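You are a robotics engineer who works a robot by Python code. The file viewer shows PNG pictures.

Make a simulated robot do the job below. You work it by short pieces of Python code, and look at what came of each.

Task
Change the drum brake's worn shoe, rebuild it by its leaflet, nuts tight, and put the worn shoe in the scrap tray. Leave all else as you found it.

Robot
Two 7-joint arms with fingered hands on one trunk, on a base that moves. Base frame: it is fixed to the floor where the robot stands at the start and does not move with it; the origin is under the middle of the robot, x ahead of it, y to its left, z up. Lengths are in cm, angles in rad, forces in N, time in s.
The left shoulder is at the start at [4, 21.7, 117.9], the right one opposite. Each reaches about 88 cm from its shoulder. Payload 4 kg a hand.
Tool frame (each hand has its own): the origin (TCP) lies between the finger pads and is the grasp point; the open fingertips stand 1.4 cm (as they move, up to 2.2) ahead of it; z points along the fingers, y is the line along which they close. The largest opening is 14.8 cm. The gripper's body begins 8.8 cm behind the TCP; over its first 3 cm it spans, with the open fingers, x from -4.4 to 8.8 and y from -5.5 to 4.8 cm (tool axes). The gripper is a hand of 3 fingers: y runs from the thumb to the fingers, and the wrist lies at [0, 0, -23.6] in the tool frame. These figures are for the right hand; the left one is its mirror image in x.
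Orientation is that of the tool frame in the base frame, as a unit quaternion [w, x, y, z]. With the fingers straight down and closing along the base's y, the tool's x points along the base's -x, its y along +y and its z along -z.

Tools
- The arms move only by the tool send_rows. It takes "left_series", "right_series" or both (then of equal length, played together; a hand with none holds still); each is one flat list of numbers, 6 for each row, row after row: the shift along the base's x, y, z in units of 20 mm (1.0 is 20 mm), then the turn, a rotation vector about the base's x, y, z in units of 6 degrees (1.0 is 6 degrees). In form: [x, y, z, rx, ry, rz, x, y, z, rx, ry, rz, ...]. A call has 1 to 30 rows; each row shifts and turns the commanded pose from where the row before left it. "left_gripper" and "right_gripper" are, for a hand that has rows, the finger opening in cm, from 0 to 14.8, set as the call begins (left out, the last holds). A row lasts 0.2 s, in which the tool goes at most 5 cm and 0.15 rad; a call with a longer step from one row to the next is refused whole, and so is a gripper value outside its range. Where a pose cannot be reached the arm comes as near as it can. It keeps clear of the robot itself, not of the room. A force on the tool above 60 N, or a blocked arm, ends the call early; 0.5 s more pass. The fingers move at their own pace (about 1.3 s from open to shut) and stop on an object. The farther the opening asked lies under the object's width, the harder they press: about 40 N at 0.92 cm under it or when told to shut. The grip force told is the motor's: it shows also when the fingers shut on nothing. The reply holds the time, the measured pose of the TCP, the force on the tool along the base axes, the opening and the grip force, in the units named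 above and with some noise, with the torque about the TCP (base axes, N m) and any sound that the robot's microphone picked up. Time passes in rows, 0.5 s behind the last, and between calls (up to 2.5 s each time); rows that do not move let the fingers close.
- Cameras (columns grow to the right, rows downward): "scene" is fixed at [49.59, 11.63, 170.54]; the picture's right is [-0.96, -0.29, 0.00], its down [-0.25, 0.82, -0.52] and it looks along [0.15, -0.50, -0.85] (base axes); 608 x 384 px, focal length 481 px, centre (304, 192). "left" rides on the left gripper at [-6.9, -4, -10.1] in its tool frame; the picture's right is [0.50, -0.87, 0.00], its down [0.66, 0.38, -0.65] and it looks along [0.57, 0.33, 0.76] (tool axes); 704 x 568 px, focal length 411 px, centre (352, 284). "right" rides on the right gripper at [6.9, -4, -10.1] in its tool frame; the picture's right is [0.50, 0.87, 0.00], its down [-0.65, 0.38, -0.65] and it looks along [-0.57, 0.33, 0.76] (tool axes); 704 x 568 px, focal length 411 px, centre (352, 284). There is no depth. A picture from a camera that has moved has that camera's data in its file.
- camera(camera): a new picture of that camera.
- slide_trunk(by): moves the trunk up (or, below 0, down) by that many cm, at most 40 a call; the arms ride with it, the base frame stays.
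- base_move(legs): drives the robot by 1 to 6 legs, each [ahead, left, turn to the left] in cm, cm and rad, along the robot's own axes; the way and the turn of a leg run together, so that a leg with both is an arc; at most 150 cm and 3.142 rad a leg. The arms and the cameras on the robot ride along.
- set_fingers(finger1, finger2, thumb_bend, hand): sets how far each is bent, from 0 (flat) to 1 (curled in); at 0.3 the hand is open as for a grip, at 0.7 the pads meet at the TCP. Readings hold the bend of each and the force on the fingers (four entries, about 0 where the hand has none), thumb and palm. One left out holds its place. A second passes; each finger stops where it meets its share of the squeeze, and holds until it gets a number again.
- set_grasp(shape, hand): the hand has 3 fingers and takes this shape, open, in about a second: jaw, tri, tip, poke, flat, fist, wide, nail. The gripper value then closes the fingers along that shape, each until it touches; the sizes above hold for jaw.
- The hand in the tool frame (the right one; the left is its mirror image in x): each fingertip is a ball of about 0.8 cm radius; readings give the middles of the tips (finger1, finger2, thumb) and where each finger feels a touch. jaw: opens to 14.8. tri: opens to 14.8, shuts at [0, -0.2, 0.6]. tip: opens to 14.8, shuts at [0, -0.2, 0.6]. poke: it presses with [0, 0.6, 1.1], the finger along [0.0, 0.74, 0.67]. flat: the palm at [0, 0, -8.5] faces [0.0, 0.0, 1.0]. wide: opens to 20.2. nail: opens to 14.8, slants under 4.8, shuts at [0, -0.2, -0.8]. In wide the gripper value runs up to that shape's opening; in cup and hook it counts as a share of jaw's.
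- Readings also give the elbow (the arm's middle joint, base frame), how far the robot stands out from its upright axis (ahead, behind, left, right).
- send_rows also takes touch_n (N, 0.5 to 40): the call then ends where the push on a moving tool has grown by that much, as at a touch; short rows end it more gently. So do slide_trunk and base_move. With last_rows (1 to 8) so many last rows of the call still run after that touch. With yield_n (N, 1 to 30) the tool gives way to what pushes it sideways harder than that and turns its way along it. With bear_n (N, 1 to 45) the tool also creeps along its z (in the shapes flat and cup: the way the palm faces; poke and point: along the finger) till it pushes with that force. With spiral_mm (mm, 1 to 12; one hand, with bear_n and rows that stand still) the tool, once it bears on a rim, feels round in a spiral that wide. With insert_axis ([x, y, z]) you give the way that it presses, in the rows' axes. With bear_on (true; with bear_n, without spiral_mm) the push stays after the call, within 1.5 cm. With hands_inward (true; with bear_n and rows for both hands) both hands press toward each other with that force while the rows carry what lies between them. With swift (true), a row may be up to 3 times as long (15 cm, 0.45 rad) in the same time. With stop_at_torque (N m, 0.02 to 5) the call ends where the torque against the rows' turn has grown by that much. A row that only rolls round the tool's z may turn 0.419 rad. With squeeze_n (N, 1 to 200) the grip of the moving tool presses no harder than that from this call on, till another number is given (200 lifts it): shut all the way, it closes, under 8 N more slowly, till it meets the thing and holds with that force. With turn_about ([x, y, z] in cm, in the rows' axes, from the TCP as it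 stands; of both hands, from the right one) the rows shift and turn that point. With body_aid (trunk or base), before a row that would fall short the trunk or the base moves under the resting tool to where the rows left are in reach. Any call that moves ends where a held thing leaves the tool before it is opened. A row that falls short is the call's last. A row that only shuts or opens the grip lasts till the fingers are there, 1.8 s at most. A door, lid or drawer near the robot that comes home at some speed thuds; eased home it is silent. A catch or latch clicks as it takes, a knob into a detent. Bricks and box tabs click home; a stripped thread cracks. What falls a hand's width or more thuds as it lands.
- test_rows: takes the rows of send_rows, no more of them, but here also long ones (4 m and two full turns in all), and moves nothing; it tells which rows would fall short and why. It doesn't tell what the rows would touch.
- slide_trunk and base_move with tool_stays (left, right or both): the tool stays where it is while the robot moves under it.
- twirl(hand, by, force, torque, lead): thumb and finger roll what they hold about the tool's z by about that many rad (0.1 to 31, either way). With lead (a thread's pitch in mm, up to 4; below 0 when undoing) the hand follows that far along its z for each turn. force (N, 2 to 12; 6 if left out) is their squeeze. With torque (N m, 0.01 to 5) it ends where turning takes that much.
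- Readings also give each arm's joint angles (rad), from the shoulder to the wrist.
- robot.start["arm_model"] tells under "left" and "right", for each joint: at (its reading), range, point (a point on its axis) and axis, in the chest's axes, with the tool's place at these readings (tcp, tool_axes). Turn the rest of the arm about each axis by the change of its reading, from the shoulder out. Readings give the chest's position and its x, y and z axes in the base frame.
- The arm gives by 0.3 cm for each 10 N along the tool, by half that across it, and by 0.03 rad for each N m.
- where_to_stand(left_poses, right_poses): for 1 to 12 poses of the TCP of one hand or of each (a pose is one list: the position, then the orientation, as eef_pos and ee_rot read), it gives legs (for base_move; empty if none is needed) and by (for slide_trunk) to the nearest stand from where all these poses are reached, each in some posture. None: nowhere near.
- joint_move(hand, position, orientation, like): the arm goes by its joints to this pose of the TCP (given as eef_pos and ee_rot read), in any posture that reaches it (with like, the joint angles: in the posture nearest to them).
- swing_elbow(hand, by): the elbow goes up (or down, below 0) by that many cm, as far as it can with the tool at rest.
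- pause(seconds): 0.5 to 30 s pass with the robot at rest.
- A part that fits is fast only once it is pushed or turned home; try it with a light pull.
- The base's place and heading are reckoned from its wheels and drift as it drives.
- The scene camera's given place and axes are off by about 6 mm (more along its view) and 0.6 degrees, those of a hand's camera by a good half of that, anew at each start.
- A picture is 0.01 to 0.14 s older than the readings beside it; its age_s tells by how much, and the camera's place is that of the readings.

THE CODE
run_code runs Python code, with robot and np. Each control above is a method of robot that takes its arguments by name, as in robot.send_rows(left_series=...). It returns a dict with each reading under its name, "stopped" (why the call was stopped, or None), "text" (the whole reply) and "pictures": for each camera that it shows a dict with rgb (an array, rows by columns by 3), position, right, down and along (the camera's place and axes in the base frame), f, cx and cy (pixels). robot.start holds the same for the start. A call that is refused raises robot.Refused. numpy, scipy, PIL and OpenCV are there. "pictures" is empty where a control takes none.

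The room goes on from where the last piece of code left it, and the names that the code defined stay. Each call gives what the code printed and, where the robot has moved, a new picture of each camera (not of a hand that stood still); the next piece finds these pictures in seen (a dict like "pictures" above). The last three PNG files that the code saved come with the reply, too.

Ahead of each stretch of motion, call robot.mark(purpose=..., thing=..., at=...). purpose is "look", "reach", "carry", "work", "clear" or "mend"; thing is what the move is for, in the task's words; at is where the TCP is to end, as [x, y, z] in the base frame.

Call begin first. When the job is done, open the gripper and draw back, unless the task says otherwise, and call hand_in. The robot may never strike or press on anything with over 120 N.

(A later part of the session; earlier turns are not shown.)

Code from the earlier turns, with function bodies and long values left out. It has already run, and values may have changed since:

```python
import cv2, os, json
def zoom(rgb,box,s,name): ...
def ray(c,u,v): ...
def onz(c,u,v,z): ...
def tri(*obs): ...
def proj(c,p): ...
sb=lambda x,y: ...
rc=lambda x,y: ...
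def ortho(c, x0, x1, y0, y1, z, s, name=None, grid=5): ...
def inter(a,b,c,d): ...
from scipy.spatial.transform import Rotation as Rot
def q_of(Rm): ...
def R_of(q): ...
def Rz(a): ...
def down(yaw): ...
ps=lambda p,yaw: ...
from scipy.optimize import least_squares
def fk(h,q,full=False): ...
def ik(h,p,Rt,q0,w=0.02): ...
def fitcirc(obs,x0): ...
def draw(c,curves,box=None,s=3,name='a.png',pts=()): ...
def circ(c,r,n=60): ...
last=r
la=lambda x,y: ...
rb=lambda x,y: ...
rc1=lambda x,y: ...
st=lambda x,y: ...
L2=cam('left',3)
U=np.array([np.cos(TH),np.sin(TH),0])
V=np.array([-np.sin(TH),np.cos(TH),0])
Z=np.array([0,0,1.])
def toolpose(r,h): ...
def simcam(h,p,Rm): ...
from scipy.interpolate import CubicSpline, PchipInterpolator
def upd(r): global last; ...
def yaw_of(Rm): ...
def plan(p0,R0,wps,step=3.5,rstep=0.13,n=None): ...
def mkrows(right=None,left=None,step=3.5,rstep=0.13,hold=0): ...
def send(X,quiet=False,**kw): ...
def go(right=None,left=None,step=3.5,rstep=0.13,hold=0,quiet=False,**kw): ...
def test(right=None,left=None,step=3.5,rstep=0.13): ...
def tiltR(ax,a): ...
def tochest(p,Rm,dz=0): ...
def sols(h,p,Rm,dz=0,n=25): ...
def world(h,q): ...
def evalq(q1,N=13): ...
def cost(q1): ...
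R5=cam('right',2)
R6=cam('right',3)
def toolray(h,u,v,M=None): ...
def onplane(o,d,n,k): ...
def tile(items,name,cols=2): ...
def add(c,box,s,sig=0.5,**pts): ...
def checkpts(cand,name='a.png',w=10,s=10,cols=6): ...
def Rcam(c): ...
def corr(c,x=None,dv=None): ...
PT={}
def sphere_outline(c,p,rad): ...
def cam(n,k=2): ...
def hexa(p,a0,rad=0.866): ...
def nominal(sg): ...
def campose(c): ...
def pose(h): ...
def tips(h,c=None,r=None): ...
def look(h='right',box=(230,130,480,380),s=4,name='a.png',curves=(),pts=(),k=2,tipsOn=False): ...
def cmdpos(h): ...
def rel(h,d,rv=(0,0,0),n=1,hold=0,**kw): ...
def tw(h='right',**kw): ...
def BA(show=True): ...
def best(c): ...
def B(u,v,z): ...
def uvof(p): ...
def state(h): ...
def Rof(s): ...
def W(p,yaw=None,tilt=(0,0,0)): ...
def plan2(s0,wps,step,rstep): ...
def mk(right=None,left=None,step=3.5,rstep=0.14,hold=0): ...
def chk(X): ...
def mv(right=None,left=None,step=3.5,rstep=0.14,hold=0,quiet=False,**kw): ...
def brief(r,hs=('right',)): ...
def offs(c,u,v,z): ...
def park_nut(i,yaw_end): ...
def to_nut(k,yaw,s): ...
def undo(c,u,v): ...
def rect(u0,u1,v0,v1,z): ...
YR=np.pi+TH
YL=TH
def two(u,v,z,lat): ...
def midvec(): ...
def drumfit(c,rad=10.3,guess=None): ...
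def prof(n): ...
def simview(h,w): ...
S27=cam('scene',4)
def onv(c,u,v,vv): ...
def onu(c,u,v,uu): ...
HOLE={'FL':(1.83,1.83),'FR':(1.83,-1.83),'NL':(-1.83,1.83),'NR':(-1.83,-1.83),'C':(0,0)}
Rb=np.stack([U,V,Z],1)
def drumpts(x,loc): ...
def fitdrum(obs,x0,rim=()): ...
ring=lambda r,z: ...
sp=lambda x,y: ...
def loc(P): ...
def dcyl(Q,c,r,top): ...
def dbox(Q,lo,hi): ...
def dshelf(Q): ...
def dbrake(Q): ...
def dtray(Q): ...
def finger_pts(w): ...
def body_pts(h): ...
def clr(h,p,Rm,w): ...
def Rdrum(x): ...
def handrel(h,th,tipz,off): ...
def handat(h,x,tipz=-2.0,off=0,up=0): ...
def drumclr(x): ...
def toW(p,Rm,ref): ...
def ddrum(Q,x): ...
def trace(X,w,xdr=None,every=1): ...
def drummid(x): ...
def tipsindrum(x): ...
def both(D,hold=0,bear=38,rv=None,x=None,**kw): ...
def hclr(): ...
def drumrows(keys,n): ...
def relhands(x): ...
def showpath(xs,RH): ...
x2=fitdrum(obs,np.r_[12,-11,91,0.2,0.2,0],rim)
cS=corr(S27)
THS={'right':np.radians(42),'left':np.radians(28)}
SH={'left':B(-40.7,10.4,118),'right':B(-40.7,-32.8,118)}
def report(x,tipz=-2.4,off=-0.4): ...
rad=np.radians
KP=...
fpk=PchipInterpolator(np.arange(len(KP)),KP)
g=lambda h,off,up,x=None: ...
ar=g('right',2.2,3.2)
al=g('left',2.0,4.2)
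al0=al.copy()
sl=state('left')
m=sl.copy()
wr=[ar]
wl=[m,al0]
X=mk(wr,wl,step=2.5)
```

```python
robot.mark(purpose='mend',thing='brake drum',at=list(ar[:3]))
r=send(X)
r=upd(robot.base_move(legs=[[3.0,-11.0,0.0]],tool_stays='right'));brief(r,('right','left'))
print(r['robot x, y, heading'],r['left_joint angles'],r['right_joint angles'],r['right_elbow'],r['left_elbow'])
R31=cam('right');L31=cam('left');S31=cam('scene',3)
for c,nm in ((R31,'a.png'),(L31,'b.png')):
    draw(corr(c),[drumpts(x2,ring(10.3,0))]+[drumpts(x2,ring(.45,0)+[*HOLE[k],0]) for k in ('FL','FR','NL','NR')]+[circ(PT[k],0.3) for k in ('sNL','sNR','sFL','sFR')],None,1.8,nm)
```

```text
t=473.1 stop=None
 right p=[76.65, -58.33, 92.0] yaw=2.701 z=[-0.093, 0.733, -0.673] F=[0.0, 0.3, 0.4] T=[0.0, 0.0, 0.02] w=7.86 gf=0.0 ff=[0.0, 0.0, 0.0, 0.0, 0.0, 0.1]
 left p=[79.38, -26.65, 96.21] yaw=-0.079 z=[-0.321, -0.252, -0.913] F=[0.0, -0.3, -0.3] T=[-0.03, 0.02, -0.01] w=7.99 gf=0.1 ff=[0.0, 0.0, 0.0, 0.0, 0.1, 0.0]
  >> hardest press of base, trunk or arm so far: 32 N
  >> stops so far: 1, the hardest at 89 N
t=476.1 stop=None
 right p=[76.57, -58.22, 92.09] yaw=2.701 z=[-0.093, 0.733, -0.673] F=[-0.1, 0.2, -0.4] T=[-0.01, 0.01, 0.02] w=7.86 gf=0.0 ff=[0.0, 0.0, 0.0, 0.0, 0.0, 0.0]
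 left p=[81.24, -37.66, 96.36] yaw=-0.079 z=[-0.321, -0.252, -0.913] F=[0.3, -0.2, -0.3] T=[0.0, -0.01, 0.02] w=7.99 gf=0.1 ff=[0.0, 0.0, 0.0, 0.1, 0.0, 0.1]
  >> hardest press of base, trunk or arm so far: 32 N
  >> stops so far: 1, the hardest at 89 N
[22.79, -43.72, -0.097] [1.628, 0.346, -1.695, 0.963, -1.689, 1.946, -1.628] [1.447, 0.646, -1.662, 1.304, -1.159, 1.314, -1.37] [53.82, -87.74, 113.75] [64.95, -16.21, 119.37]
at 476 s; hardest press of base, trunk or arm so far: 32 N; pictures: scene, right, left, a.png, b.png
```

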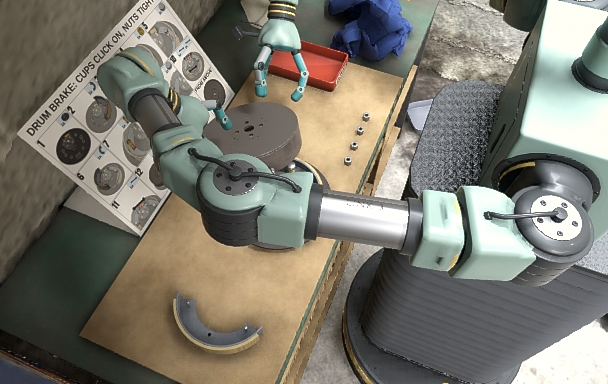

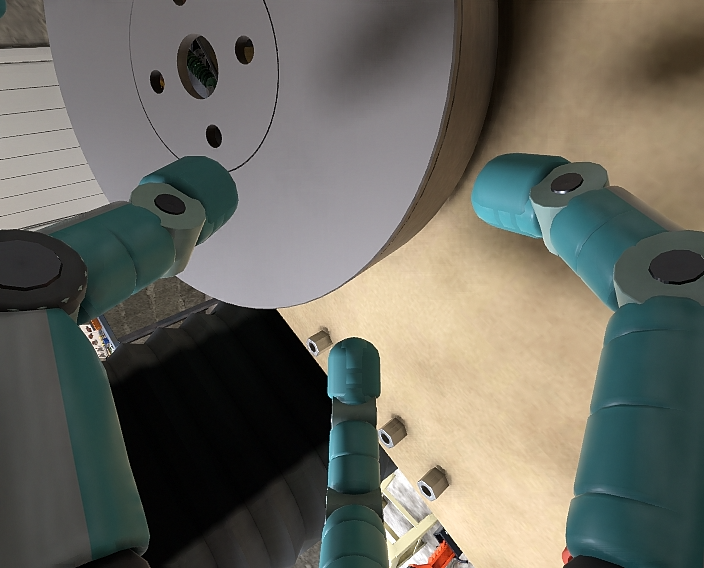

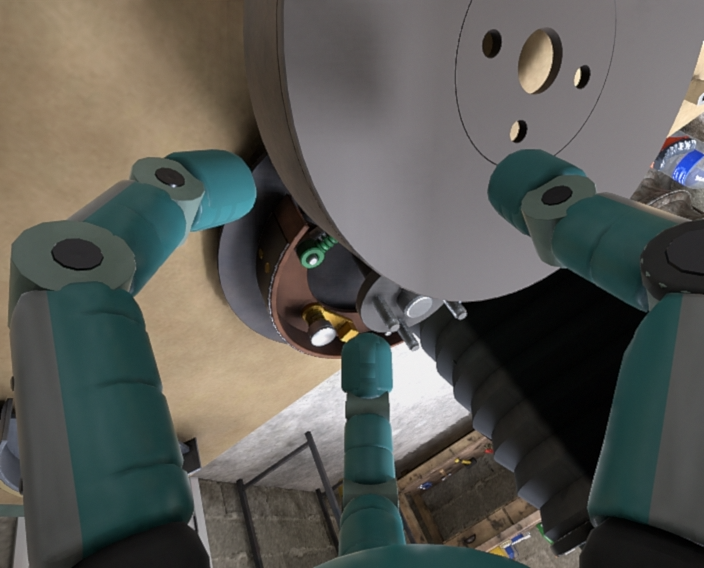

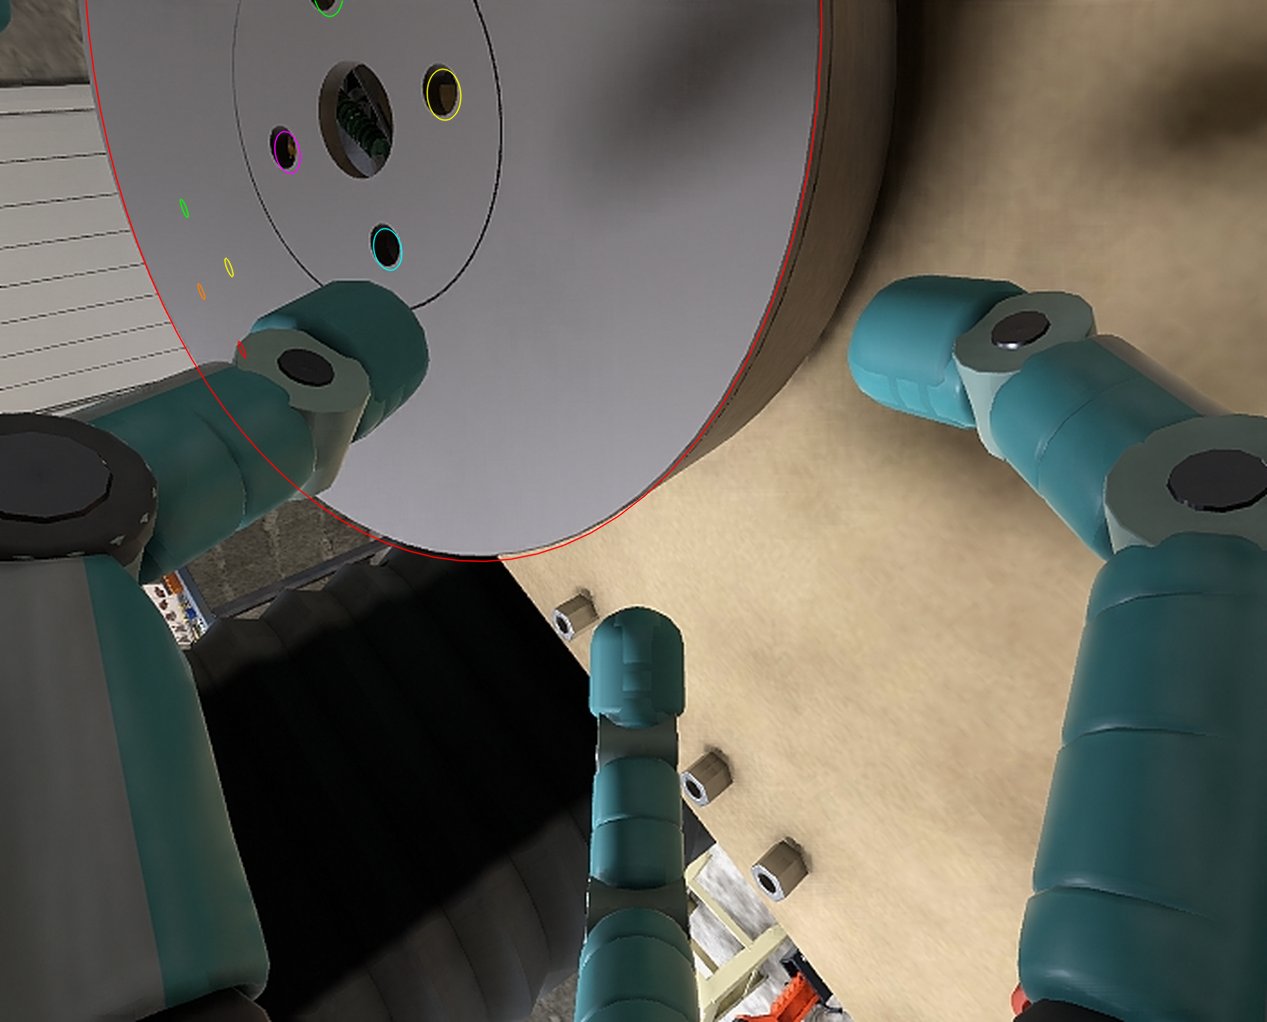

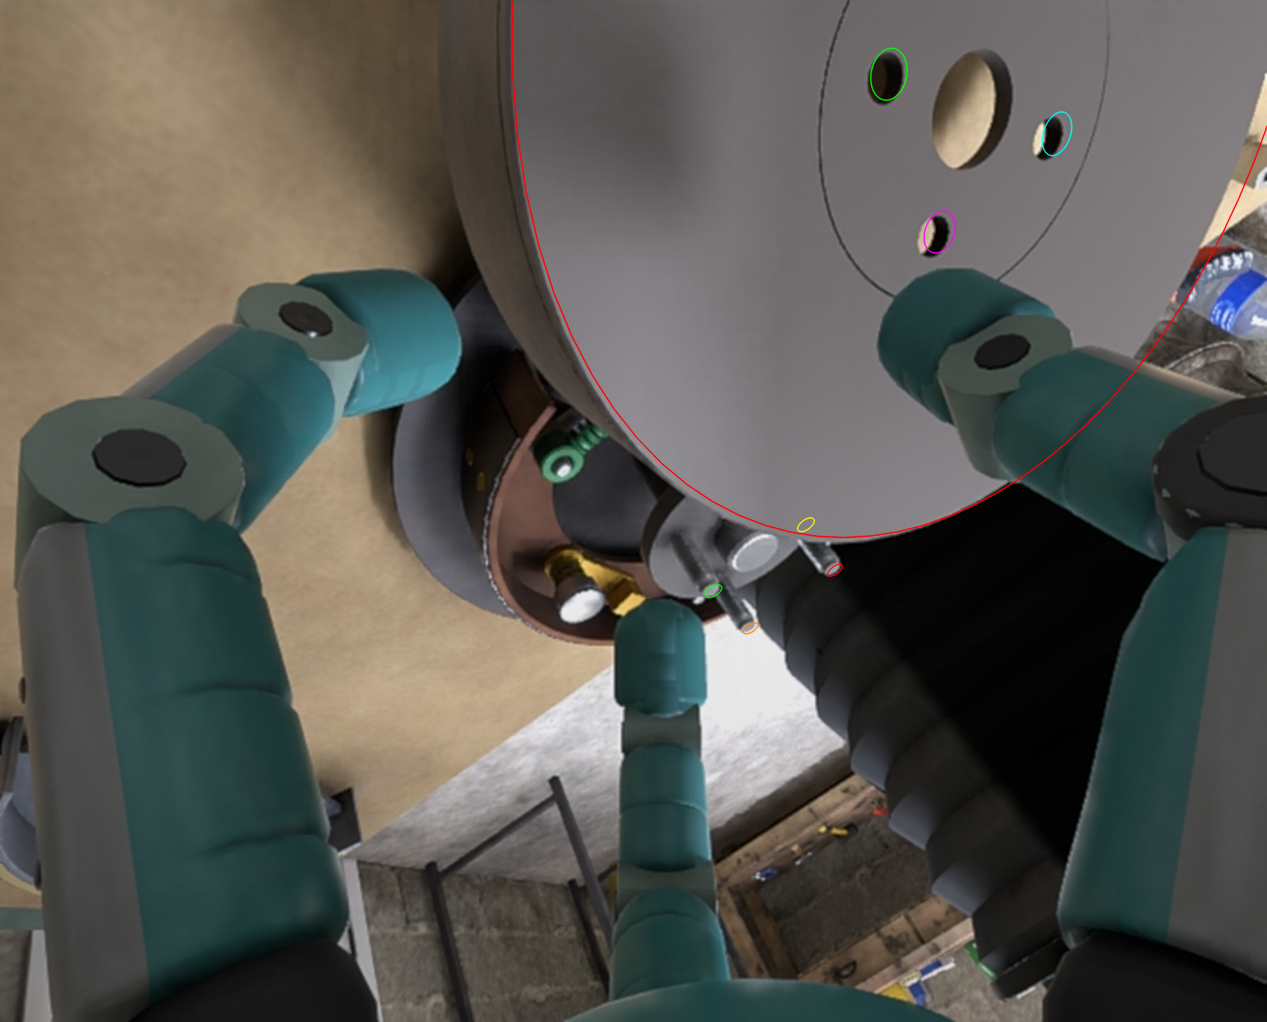

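```python
cr,cl=corr(R31),corr(L31)
obs=[(cr,k,x/1.8,y/1.8,1) for k,(x,y) in dict(FR=(440,90),NL=(283,147),NR=(385,245),C=(356,119)).items()]+[(cl,k,x/1.8,y/1.8,1) for k,(x,y) in dict(FL=(885,78),NR=(1048,138),NL=(933,236),C=(973,109)).items()]
rim=[(cr,x/1.8,y/1.8,10.3) for x,y in [(823,40),(480,556),(700,445),(89,20),(190,350)]]+[(cl,x/1.8,y/1.8,10.3) for x,y in [(508,40),(840,543),(600,402),(1190,250)]]
x2=fitdrum(obs,x2,rim)
robot.mark(purpose='mend',thing='brake drum',at=list(g('right',0,0)[:3]))
r=mv([g('right',1.1,0.8),g('right',0.3,0)],[g('left',1.1,0.8),g('left',0.3,0)],step=1.2,quiet=True)
def line(r):
    s='t=%.1f %s'%(r['time_s'],r['stopped'] or '')
    for h in ('right','left'):
        F=np.array(r.get(h+'_mean force',r[h+'_force']));s+=' | %s p%s F%s w%.2f ff%s y%s'%(h[0],uvof(r[h+'_eef_pos']).round(2),(Rb.T@F).round(1),r[h+'_grip_width'],r[h+'_finger forces'][:2],[t[1] for t in r[h+'_fingertips'][:2]])
    ex=[l for l in r['text'].split('\n') if 'reach' in l or 'sound' in l or 'leant' in l or 'heard' in l]
    print(s,*ex)
Z6=lambda n:np.zeros((n,6))
r=send({'right':Z6(9),'left':Z6(9)},quiet=True,hands_inward=True,bear_n=38,turn_about=drummid(x2));line(r)
for i in range(4): line(upd(robot.pause(seconds=0.5)))
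tipsindrum(x2)
```

```text
drum [10.7  -9.81 91.52] [11.61 14.8  -5.99] res [ 0.2  0.5  1.6  0.5  1.4 -0.1  0.4  1.6 -0.4 -0.5 -0.8 -0.2 -0.7 -0.6 -0.8  0.4  1.9  2.   3.2 -4.1  3.1  0.2  2.2  0.6 -4. ]
t=481.0  | r p[ 10.03 -17.14  89.49] F[ -1.1 -23.4   0.1] w8.53 ff[13.6, 27.5] y[2.96, 3.31] | l p[11.72 -3.24 91.92] F[ 4.  18.2  9.1] w8.27 ff[13.3, 17.7] y[3.72, 4.03]
t=481.5  | r p[  9.86 -17.3   89.34] F[ -3.3 -42.8  -4. ] w8.40 ff[16.4, 29.9] y[2.77, 3.19] | l p[11.71 -3.27 91.9 ] F[ 6.  29.4 12.6] w8.30 ff[13.3, 17.8] y[3.72, 4.11]
t=482.1  | r p[  9.87 -17.3   89.07] F[ -4.9 -44.9  -6.4] w8.30 ff[17.5, 31.5] y[2.51, 2.85] | l p[11.75 -3.19 92.05] F[ 7.1 29.9 12.8] w8.35 ff[13.5, 18.6] y[3.82, 4.14]
t=482.6  | r p[  9.76 -17.18  89.12] F[ -6.1 -45.4  -8.1] w8.16 ff[17.7, 30.9] y[2.36, 2.3] | l p[11.93 -3.17 92.03] F[ 8.6 30.5 12.4] w8.54 ff[14.7, 18.4] y[3.9, 4.38]
t=483.1  | r p[  9.74 -17.17  89.1 ] F[ -6.9 -44.1  -7.8] w8.13 ff[18.8, 31.1] y[2.36, 2.23] | l p[11.94 -3.15 92.02] F[ 9.1 31.9 10.7] w8.55 ff[14.8, 18.1] y[4.05, 4.44]
right [array([ 4.59, -9.33, -2.69]), array([-4.27, -9.25, -2.63]), array([ 0.36, -3.35,  1.15])]
left [array([ 5.3 , 10.16, -2.98]), array([-3.91, 10.47, -3.09]), array([0.57, 2.64, 0.58])]
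at 483 s; hardest press of base, trunk or arm so far: 32 N; pictures: scene, right, left
```

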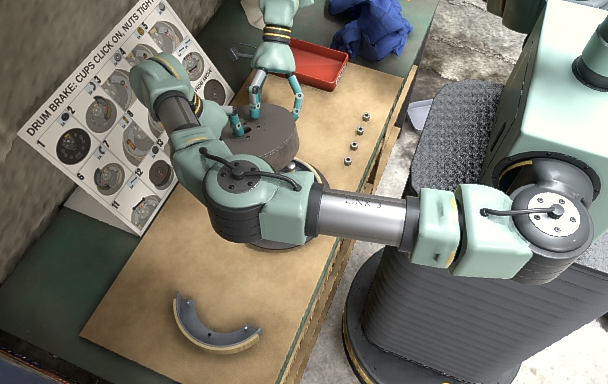

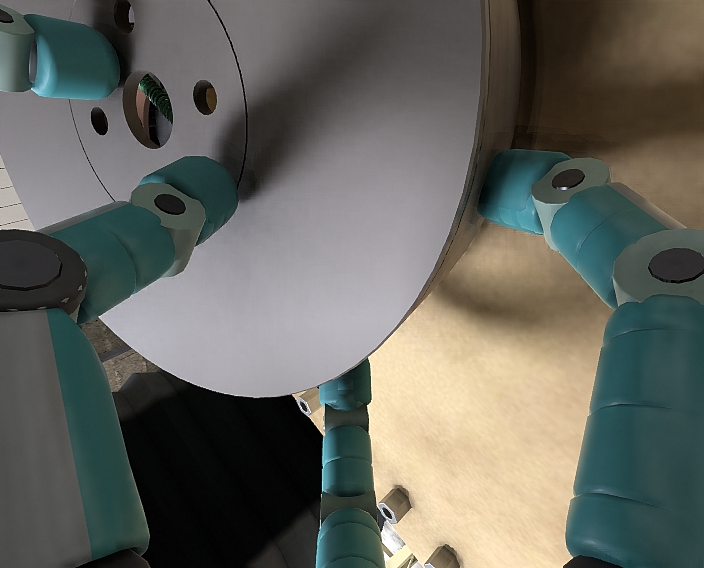

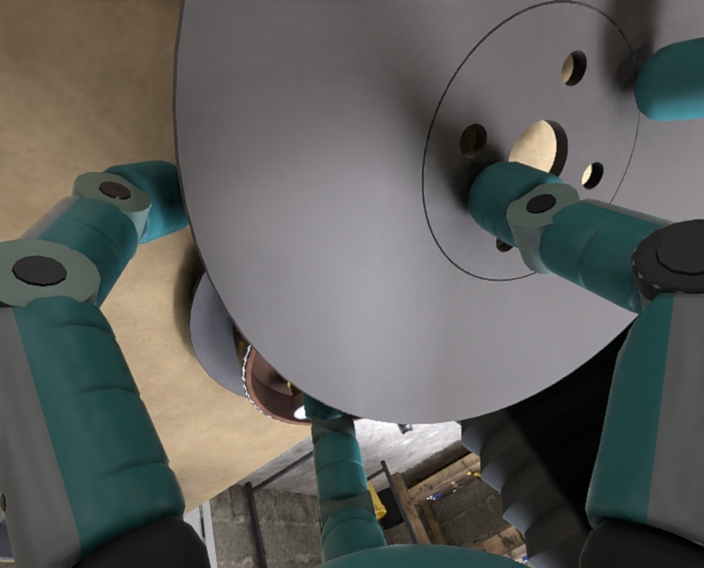

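```python
print(last['left_finger forces'],last.get('left_touch'),last['left_fingertips'])
T=tips('left');pl=pose('left')[0];piv=T[:2].mean(0);ax=Rdrum(x2)@U
X=np.tile(np.r_[0,0,0,-ax*np.radians(7.5)/3/np.radians(6)],(3,1))
r=send({'left':X},quiet=True,turn_about=[float(a) for a in piv-pl]);line(r);print(r['left_finger forces'],r.get('left_touch'))
for i in range(4): line(upd(robot.pause(seconds=0.6)))
tipsindrum(x2);print(last['left_finger forces'],last.get('left_touch'))
```

```text
[14.8, 18.1, 0.1, 0.0, 2.8, 0.0] [[-4.5, 3.6, 0.62], [4.12, 4.09, 0.55], [0.15, -4.26, 1.17]] [[-4.81, 4.05, 0.41], [4.4, 4.44, 0.33], [-0.02, -4.23, 0.5]]
t=484.2 stopped in row 3 (left hand): the held thing left the tool; the commanded pose is now the measured one | r p[  9.79 -17.75  88.78] F[ -5.6 -18.8  -6.8] w7.71 ff[11.7, 17.4] y[1.5, 1.4] | l p[12.25 -2.07 91.93] F[ 2.4 15.   0. ] w8.41 ff[7.5, 10.2] y[3.31, 3.62]
[7.5, 10.2, 0.0, 0.1, 0.8, 0.0] [[-4.36, 2.89, 0.75], [4.21, 3.38, 0.67], [-0.02, -3.91, 1.13]]
t=484.9  | r p[  9.76 -17.76  88.85] F[ -5.8 -18.2  -5.2] w7.52 ff[10.9, 16.5] y[1.62, 1.51] | l p[12.14 -2.23 91.97] F[ 3.1 15.7 -0.1] w8.40 ff[8.2, 10.0] y[3.23, 3.69]
t=485.4  | r p[  9.56 -17.66  88.87] F[ -6.4 -15.7  -4. ] w7.30 ff[8.9, 14.7] y[2.25, 1.98] | l p[12.16 -2.21 92.17] F[ 3.  15.6  1.5] w8.31 ff[8.2, 9.8] y[3.13, 3.6]
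t=486.1  | r p[  9.67 -17.57  89.03] F[ -7.5 -15.   -1.2] w7.10 ff[6.7, 10.0] y[2.54, 2.32] | l p[12.2  -2.2  92.14] F[ 3.  15.8  2. ] w8.30 ff[9.2, 9.5] y[3.13, 3.45]
t=486.7  | r p[  9.82 -17.55  89.24] F[ -5.1 -13.9  -0.2] w7.32 ff[3.5, 9.6] y[2.21, 2.42] | l p[12.2  -2.19 92.14] F[ 2.8 15.8  2.3] w8.30 ff[8.9, 9.7] y[3.13, 3.45]
right [array([ 4.24, -9.64, -2.47]), array([-2.5, -9.9, -2.4]), array([ 0.38, -3.76,  1.28])]
left [array([ 5.41, 10.55, -2.7 ]), array([-3.86, 10.62, -2.97]), array([0.75, 4.02, 0.85])]
[8.9, 9.7, 0.0, 0.0, 0.1, 0.0] [[-4.34, 2.7, 0.68], [4.21, 3.16, 0.69], None]
at 487 s; hardest press of base, trunk or arm so far: 32 N; pictures: scene, right, left
```

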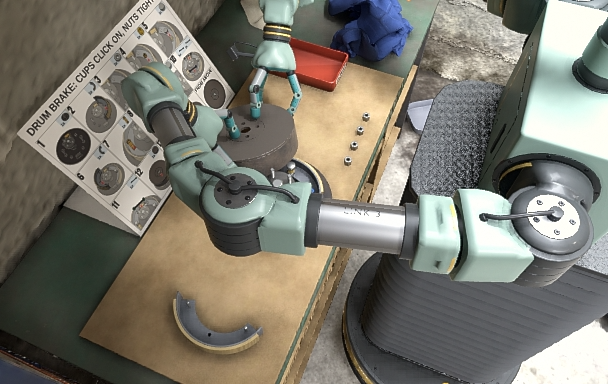

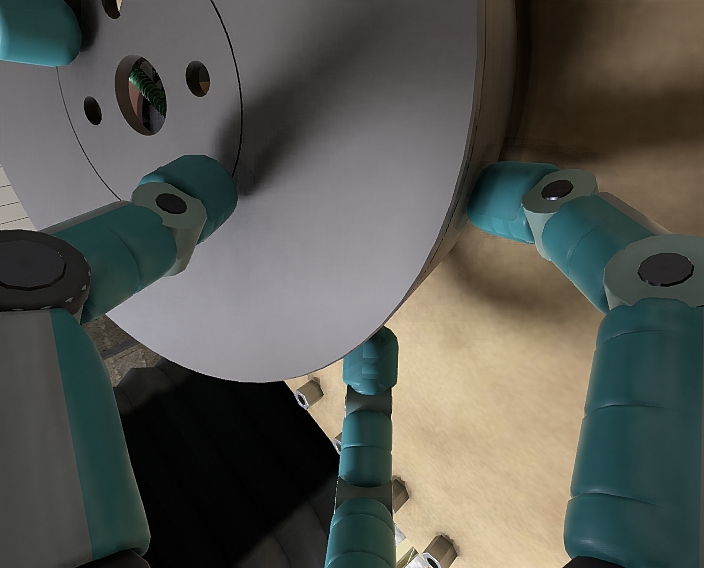

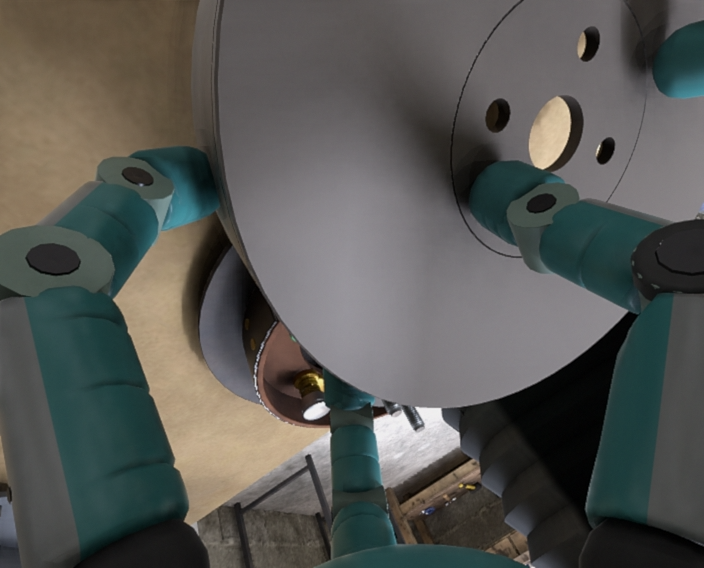

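```python
from scipy.ndimage import map_coordinates, gaussian_filter
def handmask(rgb):
    a=np.asarray(rgb,float);R_,G_,B_=a[...,0],a[...,1],a[...,2]
    m=((G_-R_)>0.12*(G_+10))&((B_-R_)>0.03*(B_+10))
    m=cv2.morphologyEx(m.astype(np.uint8),cv2.MORPH_OPEN,np.ones((3,3),np.uint8))
    m=cv2.morphologyEx(m,cv2.MORPH_CLOSE,np.ones((25,25),np.uint8));m=cv2.dilate(m,np.ones((9,9),np.uint8))
    m[225:,:130]=1;m[225:,590:]=1
    return m>0
DM=dict(ring=4.12,rim=10.3,hole=0.47,centre=1.13)
def drumcurves():
    t=np.linspace(0,2*np.pi,90,endpoint=False);t2=np.linspace(0,2*np.pi,16,endpoint=False);cs=lambda t:np.stack([np.cos(t),np.sin(t),0*t],1)
    out=[('ring',cs(t)*DM['ring'],cs(t)),('rim',cs(t)*DM['rim'],cs(t)),('centre',cs(t[::2])*DM['centre'],cs(t[::2]))]
    for k in ('FL','FR','NL','NR'): out.append(('hole',cs(t2)*DM['hole']+[*HOLE[k],0],cs(t2)))
    return out
def autodrum(cams,x0,name=None,wins=(14,8,4,3),free=False,verbose=True):
    x=np.array(x0,float);G=[np.log(gaussian_filter(np.asarray(c['rgb'],float).mean(2),0.7)+8) for c in cams];Mk=[handmask(c['rgb']) for c in cams]
    for win in wins:
        M=[]
        for ci,c in enumerate(cams):
            for kind,Pl,Nl in drumcurves():
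                uv=proj(c,drumpts(x,Pl));tg=proj(c,drumpts(x,Pl+np.cross([0,0,1],Nl)*.02))-uv;nn=np.stack([tg[:,1],-tg[:,0]],1);nn/=np.linalg.norm(nn,axis=1)[:,None]
                nn*=np.sign(((proj(c,drumpts(x,Pl+Nl*.02))-uv)*nn).sum(1))[:,None]
                w=win if kind!='hole' else min(win,7)
                s=np.arange(-w-2,w+2.01,.5)
                for i in range(len(uv)):
                    q=uv[i]+np.outer(s,nn[i])-0.5
                    if q.min()<1 or q[:,0].max()>702 or q[:,1].max()>566 or Mk[ci][q[:,1].astype(int),q[:,0].astype(int)].any(): continue
                    v=map_coordinates(G[ci],[q[:,1],q[:,0]],order=1)
                    sc={'ring':v[:-8]+v[8:]-2*v[4:-4],'rim':np.abs(v[6:-2]-v[2:-6])}.get(kind,v[6:-2]-v[2:-6])
                    j=sc.argmax()
                    if sc[j]<(0.06 if kind=='ring' else 0.12) or j==0 or j==len(sc)-1: continue
                    d=0.5*(sc[j-1]-sc[j+1])/(sc[j-1]-2*sc[j]+sc[j+1]-1e-9)*.5
                    M.append((ci,Pl[i],Nl[i],uv[i]+(s[4+j]+d)*nn[i],nn[i],kind))
        ci=np.array([m[0] for m in M]);Pl=np.array([m[1] for m in M]);Nl=np.array([m[2] for m in M]);UV=np.array([m[3] for m in M]);NN=np.array([m[4] for m in M]);kd=np.array([list(DM).index(m[5]) for m in M])
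        def f(y):
            Pw=drumpts(y[:6],Pl+(Nl*np.r_[0,y[6:9]][kd][:,None] if free else 0));e=np.zeros(len(M))
            for j,c in enumerate(cams): e[ci==j]=((proj(c,Pw[ci==j])-UV[ci==j])*NN[ci==j]).sum(1)
            return e
        s_=least_squares(f,np.r_[x,np.zeros(3 if free else 0)],loss='cauchy',f_scale=max(0.5,win/6));x=s_.x[:6]
    if verbose: print('drum',x[:3].round(2),np.degrees(x[3:]).round(1),'n',np.bincount(kd,minlength=4),'med',np.median(np.abs(s_.fun)).round(2),s_.x[6:].round(3).tolist())
    if name: draw(cams[0],[drumpts(x,np.r_[Pl_,Pl_[:1]]) for _,Pl_,_ in drumcurves()],(0,0,704,450),1.8,name)
    return x
print(autodrum([best(R6)],np.r_[0,0,90.35,0,0,0],free=True))
print(autodrum([corr(R31)],x2,free=True),autodrum([corr(L31)],x2,free=True))
R32=cam('right');L32=cam('left')
xr=autodrum([corr(R32)],x2+[0,.6,0,0,0,0],'a.png',free=True);xl=autodrum([corr(L32)],x2+[0,.6,0,0,0,0],'b.png',free=True)
```

```text
drum [ 0.13  0.03 90.1 ] [0.1 0.  6.3] n [69 18 18 19] med 0.08 [0.122, 0.034, 0.044]
[ 0.13  0.03 90.1   0.    0.    0.11]
drum [10.67 -9.73 91.52] [11.3 15.6 -5.8] n [48 30 50 38] med 0.15 [0.104, -0.033, 0.021]
drum [10.58 -9.88 91.46] [12.3 15.4 -6. ] n [45 23 37 37] med 0.2 [0.112, -0.042, 0.013]
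[10.67 -9.73 91.52  0.2   0.27 -0.1 ] [10.58 -9.88 91.46  0.21  0.27 -0.1 ]
drum [11.26 -9.21 91.61] [11.5 15.1 -7.2] n [32 16 38 40] med 0.19 [0.135, -0.03, 0.024]
drum [11.13 -9.25 91.44] [12.4 15.2 -7.1] n [51 14 42 21] med 0.21 [0.111, -0.034, 0.01]
at 487 s; hardest press of base, trunk or arm so far: 32 N; pictures: a.png, b.png
```

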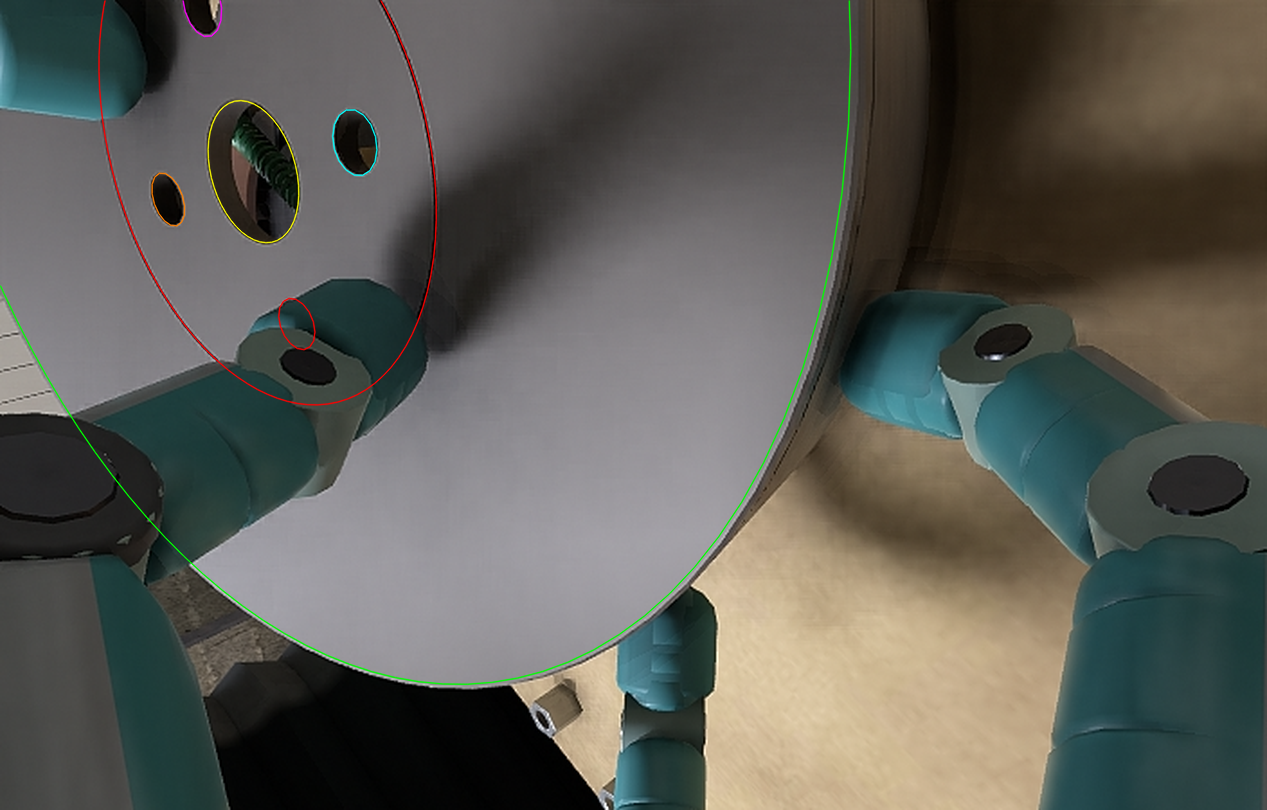

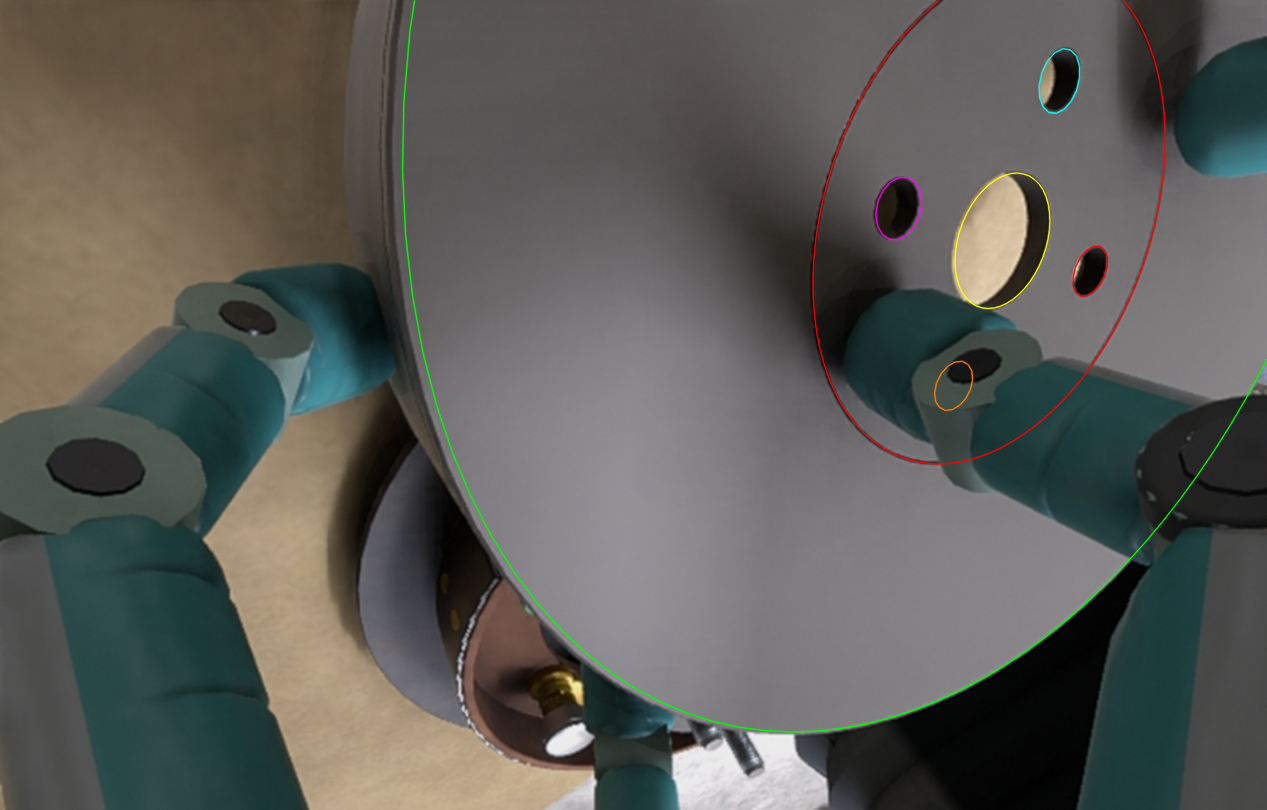

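```python
DM.update(rim=10.41,centre=1.10,hole=0.485)
x2=(xr+xl)/2
def handrel(h,th,tipz,off):
    la=10.33+off-(2.5*np.cos(th)-0.6*np.sin(th));z=tipz+2.5*np.sin(th)+0.6*np.cos(th);sg=-1 if h=='right' else 1
    return V*sg*la+Z*z,tiltR(U,-sg*th)@down(YR if h=='right' else YL)
THS={'right':np.radians(36),'left':np.radians(35)}
g=lambda h,off,up,x=None:toW(*handat(h,x2 if x is None else x,-2.3,off,up),YR if h=='right' else YL)
r=mv([g('right',0.35,0)],[g('left',0.35,0)],step=0.6,hold=3,quiet=True,right_gripper=8.4,left_gripper=8.4);line(r)
print(r['right_fingertips'],r['left_fingertips']);tipsindrum(x2)
```

```text
t=489.0  | r p[  9.8  -17.8   89.53] F[-0.4 -0.3  0.2] w8.33 ff[0.1, 0.0] y[2.33, 2.49] | l p[12.57 -0.52 92.77] F[0.  0.4 0.2] w8.30 ff[0.0, 0.0] y[2.41, 2.39]
[[4.28, 2.33, 0.48], [-4.3, 2.49, 0.54], [-0.07, -5.03, 0.54]] [[-4.26, 2.41, 0.54], [4.33, 2.39, 0.56], [0.03, -5.01, 0.54]]
right [array([  4.31, -10.45,  -2.04]), array([ -4.27, -10.56,  -2.23]), array([-0.09, -4.54,  2.31])]
left [array([ 4.15, 10.52, -2.19]), array([-4.44, 10.56, -2.15]), array([-0.17,  4.56,  2.21])]
at 489 s; hardest press of base, trunk or arm so far: 32 N; pictures: scene, right, left
```

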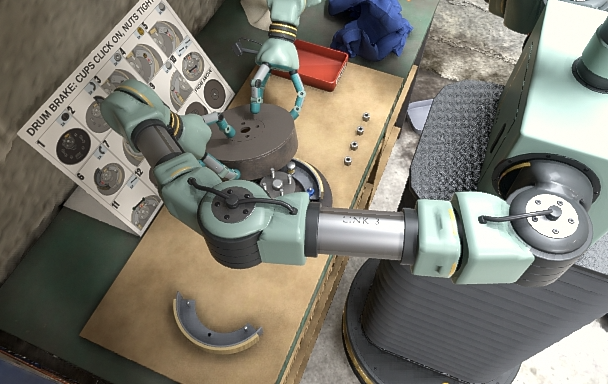

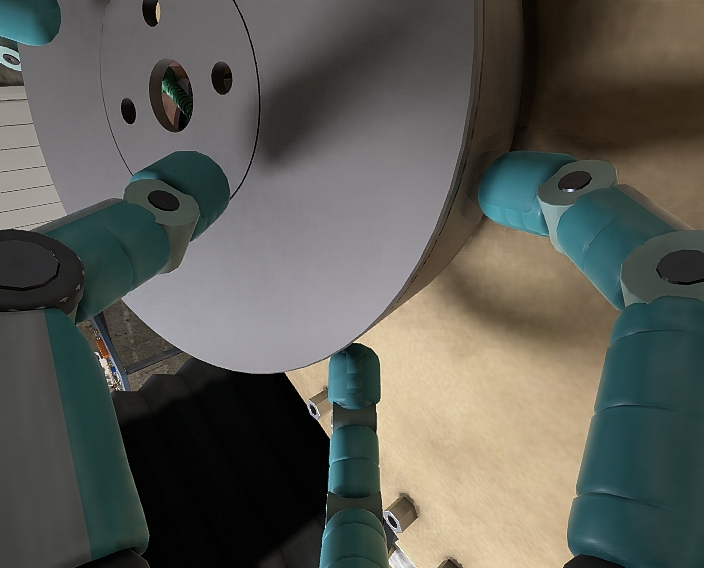

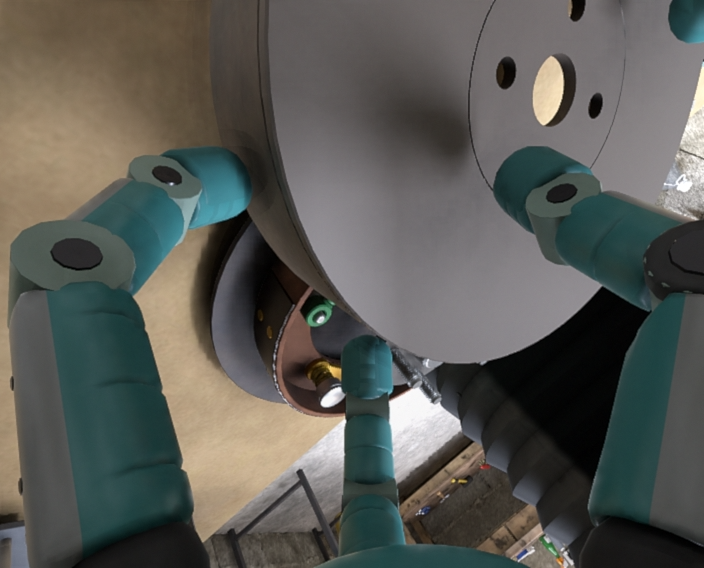

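```python
def inward(d,n=2,hold=0,x=None):
    v=Rdrum(x2 if x is None else x)@V*d/n/2
    return send({'right':np.r_[np.tile(np.r_[v,0,0,0],(n,1)),Z6(hold)],'left':np.r_[np.tile(np.r_[-v,0,0,0],(n,1)),Z6(hold)]},quiet=True)
def line(r):
    s='t=%.1f %s'%(r['time_s'],r['stopped'] or '')
    for h in ('right','left'):
        F=np.array(r.get(h+'_mean force',r[h+'_force']));s+=' | %s p%s F%s ff%s tips%s'%(h[0],uvof(r[h+'_eef_pos']).round(1),(Rb.T@F).round(0),r[h+'_finger forces'][:2]+r[h+'_finger forces'][4:5],np.round(r[h+'_fingertips'][:2],1)[:,:2].tolist())
    ex=[l for l in r['text'].split('\n') if 'reach' in l or 'sound' in l or 'leant' in l or 'heard' in l]
    print(s,*ex)
print(last['right_bend'],last['left_bend'])
line(inward(1.2,3))
for h in ('right','left'):
    r=upd(robot.set_fingers(hand=h,finger1=0.56,finger2=0.56));line(r);print(r[h+'_bend'])
for i in range(4): line(upd(robot.pause(seconds=0.7)))
print(last['right_bend'],last['left_bend'])
```

```text
[0.48, 0.48, 0.47] [0.48, 0.48, 0.47]
t=490.2  | r p[ 10.  -17.   89.6] F[-1. -7.  0.] ff[3.6, 3.3, 0.0] tips[[4.5, 2.8], [-4.5, 2.9]] | l p[12.5 -1.4 92.6] F[1. 7. 2.] ff[3.1, 3.4, 0.1] tips[[-4.4, 2.9], [4.5, 2.8]]
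t=491.7  | r p[ 10.  -17.3  89.5] F[ -2. -12.  -0.] ff[10.7, 10.7, 0.1] tips[[4.4, 2.5], [-4.4, 2.5]] | l p[12.4 -1.2 92.7] F[1. 8. 2.] ff[5.9, 4.9, 0.0] tips[[-4.5, 2.6], [4.4, 2.6]]
[0.47, 0.47, 0.47]
t=492.6  | r p[ 10.  -17.3  89.5] F[ -2. -13.  -0.] ff[10.7, 11.1, 0.0] tips[[4.4, 2.5], [-4.4, 2.5]] | l p[12.6 -1.  92.7] F[ 2. 12.  3.] ff[10.4, 10.5, 0.0] tips[[-4.3, 2.4], [4.4, 2.5]]
[0.47, 0.47, 0.47]
t=493.3  | r p[ 10.  -17.3  89.5] F[ -2. -14.   0.] ff[10.7, 10.9, 0.0] tips[[4.4, 2.5], [-4.4, 2.5]] | l p[12.6 -1.1 92.7] F[ 2. 13.  4.] ff[10.6, 10.6, 0.1] tips[[-4.3, 2.4], [4.5, 2.5]]
t=494.0  | r p[ 10.  -17.3  89.5] F[ -2. -14.  -0.] ff[10.6, 11.0, 0.0] tips[[4.4, 2.5], [-4.4, 2.5]] | l p[12.6 -1.1 92.7] F[ 2. 13.  3.] ff[10.6, 10.7, 0.1] tips[[-4.3, 2.4], [4.3, 2.4]]
t=494.7  | r p[ 10.  -17.3  89.5] F[ -2. -13.   0.] ff[10.8, 10.9, 0.0] tips[[4.4, 2.5], [-4.4, 2.5]] | l p[12.6 -1.1 92.7] F[ 2. 14.  3.] ff[10.6, 10.7, 0.0] tips[[-4.3, 2.4], [4.3, 2.4]]
t=495.4  | r p[ 10.  -17.3  89.5] F[ -2. -13.   0.] ff[10.6, 10.9, 0.1] tips[[4.4, 2.5], [-4.4, 2.5]] | l p[12.6 -1.1 92.7] F[ 2. 13.  3.] ff[10.6, 10.7, 0.1] tips[[-4.3, 2.4], [4.3, 2.4]]
[0.47, 0.47, 0.47] [0.47, 0.47, 0.47]
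at 495 s; hardest press of base, trunk or arm so far: 32 N; pictures: scene, right, left
```

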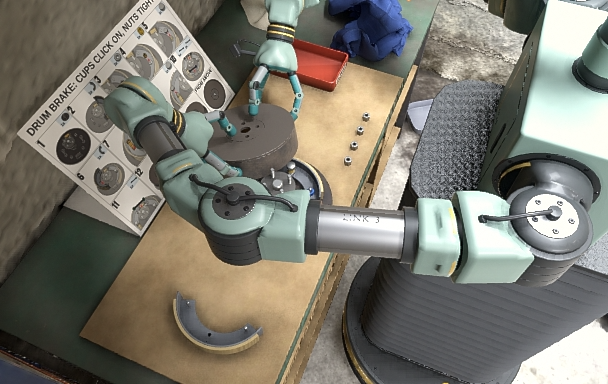

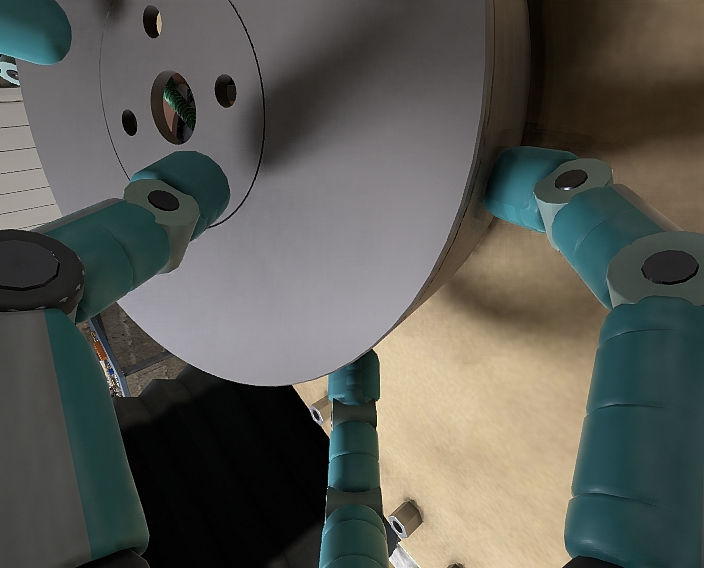

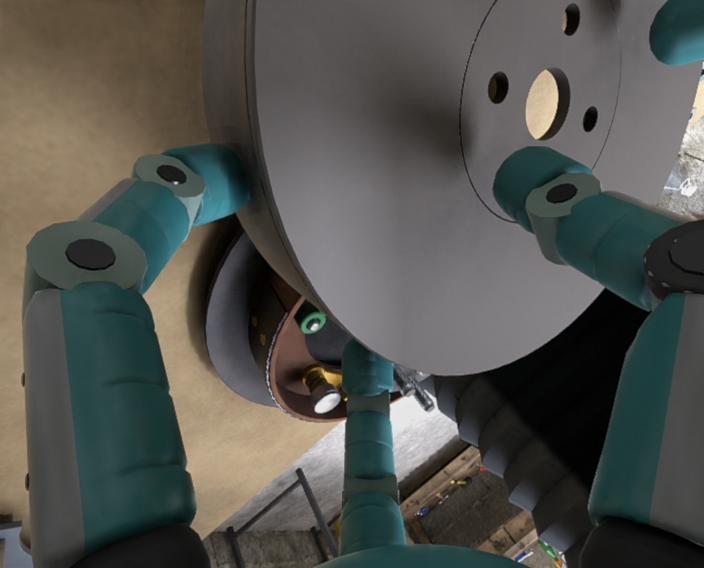

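```python
def inward(d,up=0,n=2,hold=0,x=None):
    Q=Rdrum(x2 if x is None else x);v=Q@V*d/n/2;w=Q@Z*up/n/2
    return send({'right':np.r_[np.tile(np.r_[v+w,0,0,0],(n,1)),Z6(hold)],'left':np.r_[np.tile(np.r_[-v+w,0,0,0],(n,1)),Z6(hold)]},quiet=True)
def track(x,verbose=True):
    out=[]
    for h in ('right','left'):
        c=cam(h,1);xx=autodrum([corr(c)],x,verbose=False);out.append(xx)
        if verbose: print(' ',h,'drum',xx[:3].round(2),np.degrees(xx[3:]).round(1),'tips',[((uvof(t)-xx[:3])@Rot.from_rotvec(xx[3:]).as_matrix()).round(2).tolist() for t in tips(h,c)])
    return np.mean(out,0)
line(inward(1.0,0.4,3,hold=2));x2=track(x2)
line(inward(0.8,0.4,3,hold=2));x2=track(x2)
line(upd(robot.pause(seconds=1.5)));x2=track(x2)
```

```text
t=496.5  | r p[ 10.2 -17.   89.9] F[ -5. -23.  -4.] ff[14.8, 16.4, 0.0] tips[[4.3, 3.0], [-4.5, 3.1]] | l p[12.6 -1.5 93. ] F[ 4. 23.  4.] ff[15.2, 15.6, 0.0] tips[[-4.3, 2.9], [4.4, 3.0]]
  right drum [11.21 -9.14 91.45] [11.2 15.3 -7.9] tips [[4.58, -9.91, -2.47], [-4.23, -10.04, -2.49], [0.12, -3.55, 2.4]]
  left drum [11.08 -9.32 91.49] [12.5 15.  -5.9] tips [[4.72, 9.94, -2.43], [-3.95, 10.22, -2.37], [0.29, 3.7, 2.37]]
t=497.8  | r p[ 10.3 -16.4  90.3] F[ -6. -29.  -7.] ff[17.0, 18.7, 0.0] tips[[4.2, 3.5], [-4.4, 3.6]] | l p[12.7 -2.2 93.1] F[ 4. 30.  5.] ff[17.4, 18.0, 0.0] tips[[-4.3, 3.4], [4.5, 3.5]]
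  right drum [11.31 -9.13 91.42] [11.4 15.2 -7. ] tips [[4.37, -9.94, -2.44], [-4.29, -9.9, -2.48], [0.11, -3.02, 2.66]]
  left drum [11.13 -9.42 91.56] [12.3 15.3 -7.7] tips [[4.42, 10.09, -2.35], [-4.31, 10.0, -2.25], [0.27, 3.18, 2.64]]
t=499.3  | r p[ 10.3 -16.4  90.3] F[ -6. -29.  -7.] ff[17.1, 18.8, 0.0] tips[[4.2, 3.5], [-4.4, 3.6]] | l p[12.7 -2.2 93. ] F[ 4. 30.  5.] ff[17.3, 17.9, 0.0] tips[[-4.3, 3.4], [4.5, 3.5]]
  right drum [11.3  -9.13 91.42] [11.4 15.2 -6.9] tips [[4.37, -9.94, -2.44], [-4.29, -9.89, -2.48], [0.11, -3.02, 2.66]]
  left drum [11.14 -9.42 91.56] [12.2 15.3 -7.6] tips [[4.44, 10.08, -2.34], [-4.29, 10.01, -2.24], [0.27, 3.17, 2.63]]
at 499 s; hardest press of base, trunk or arm so far: 32 N; pictures: scene, right, left
```

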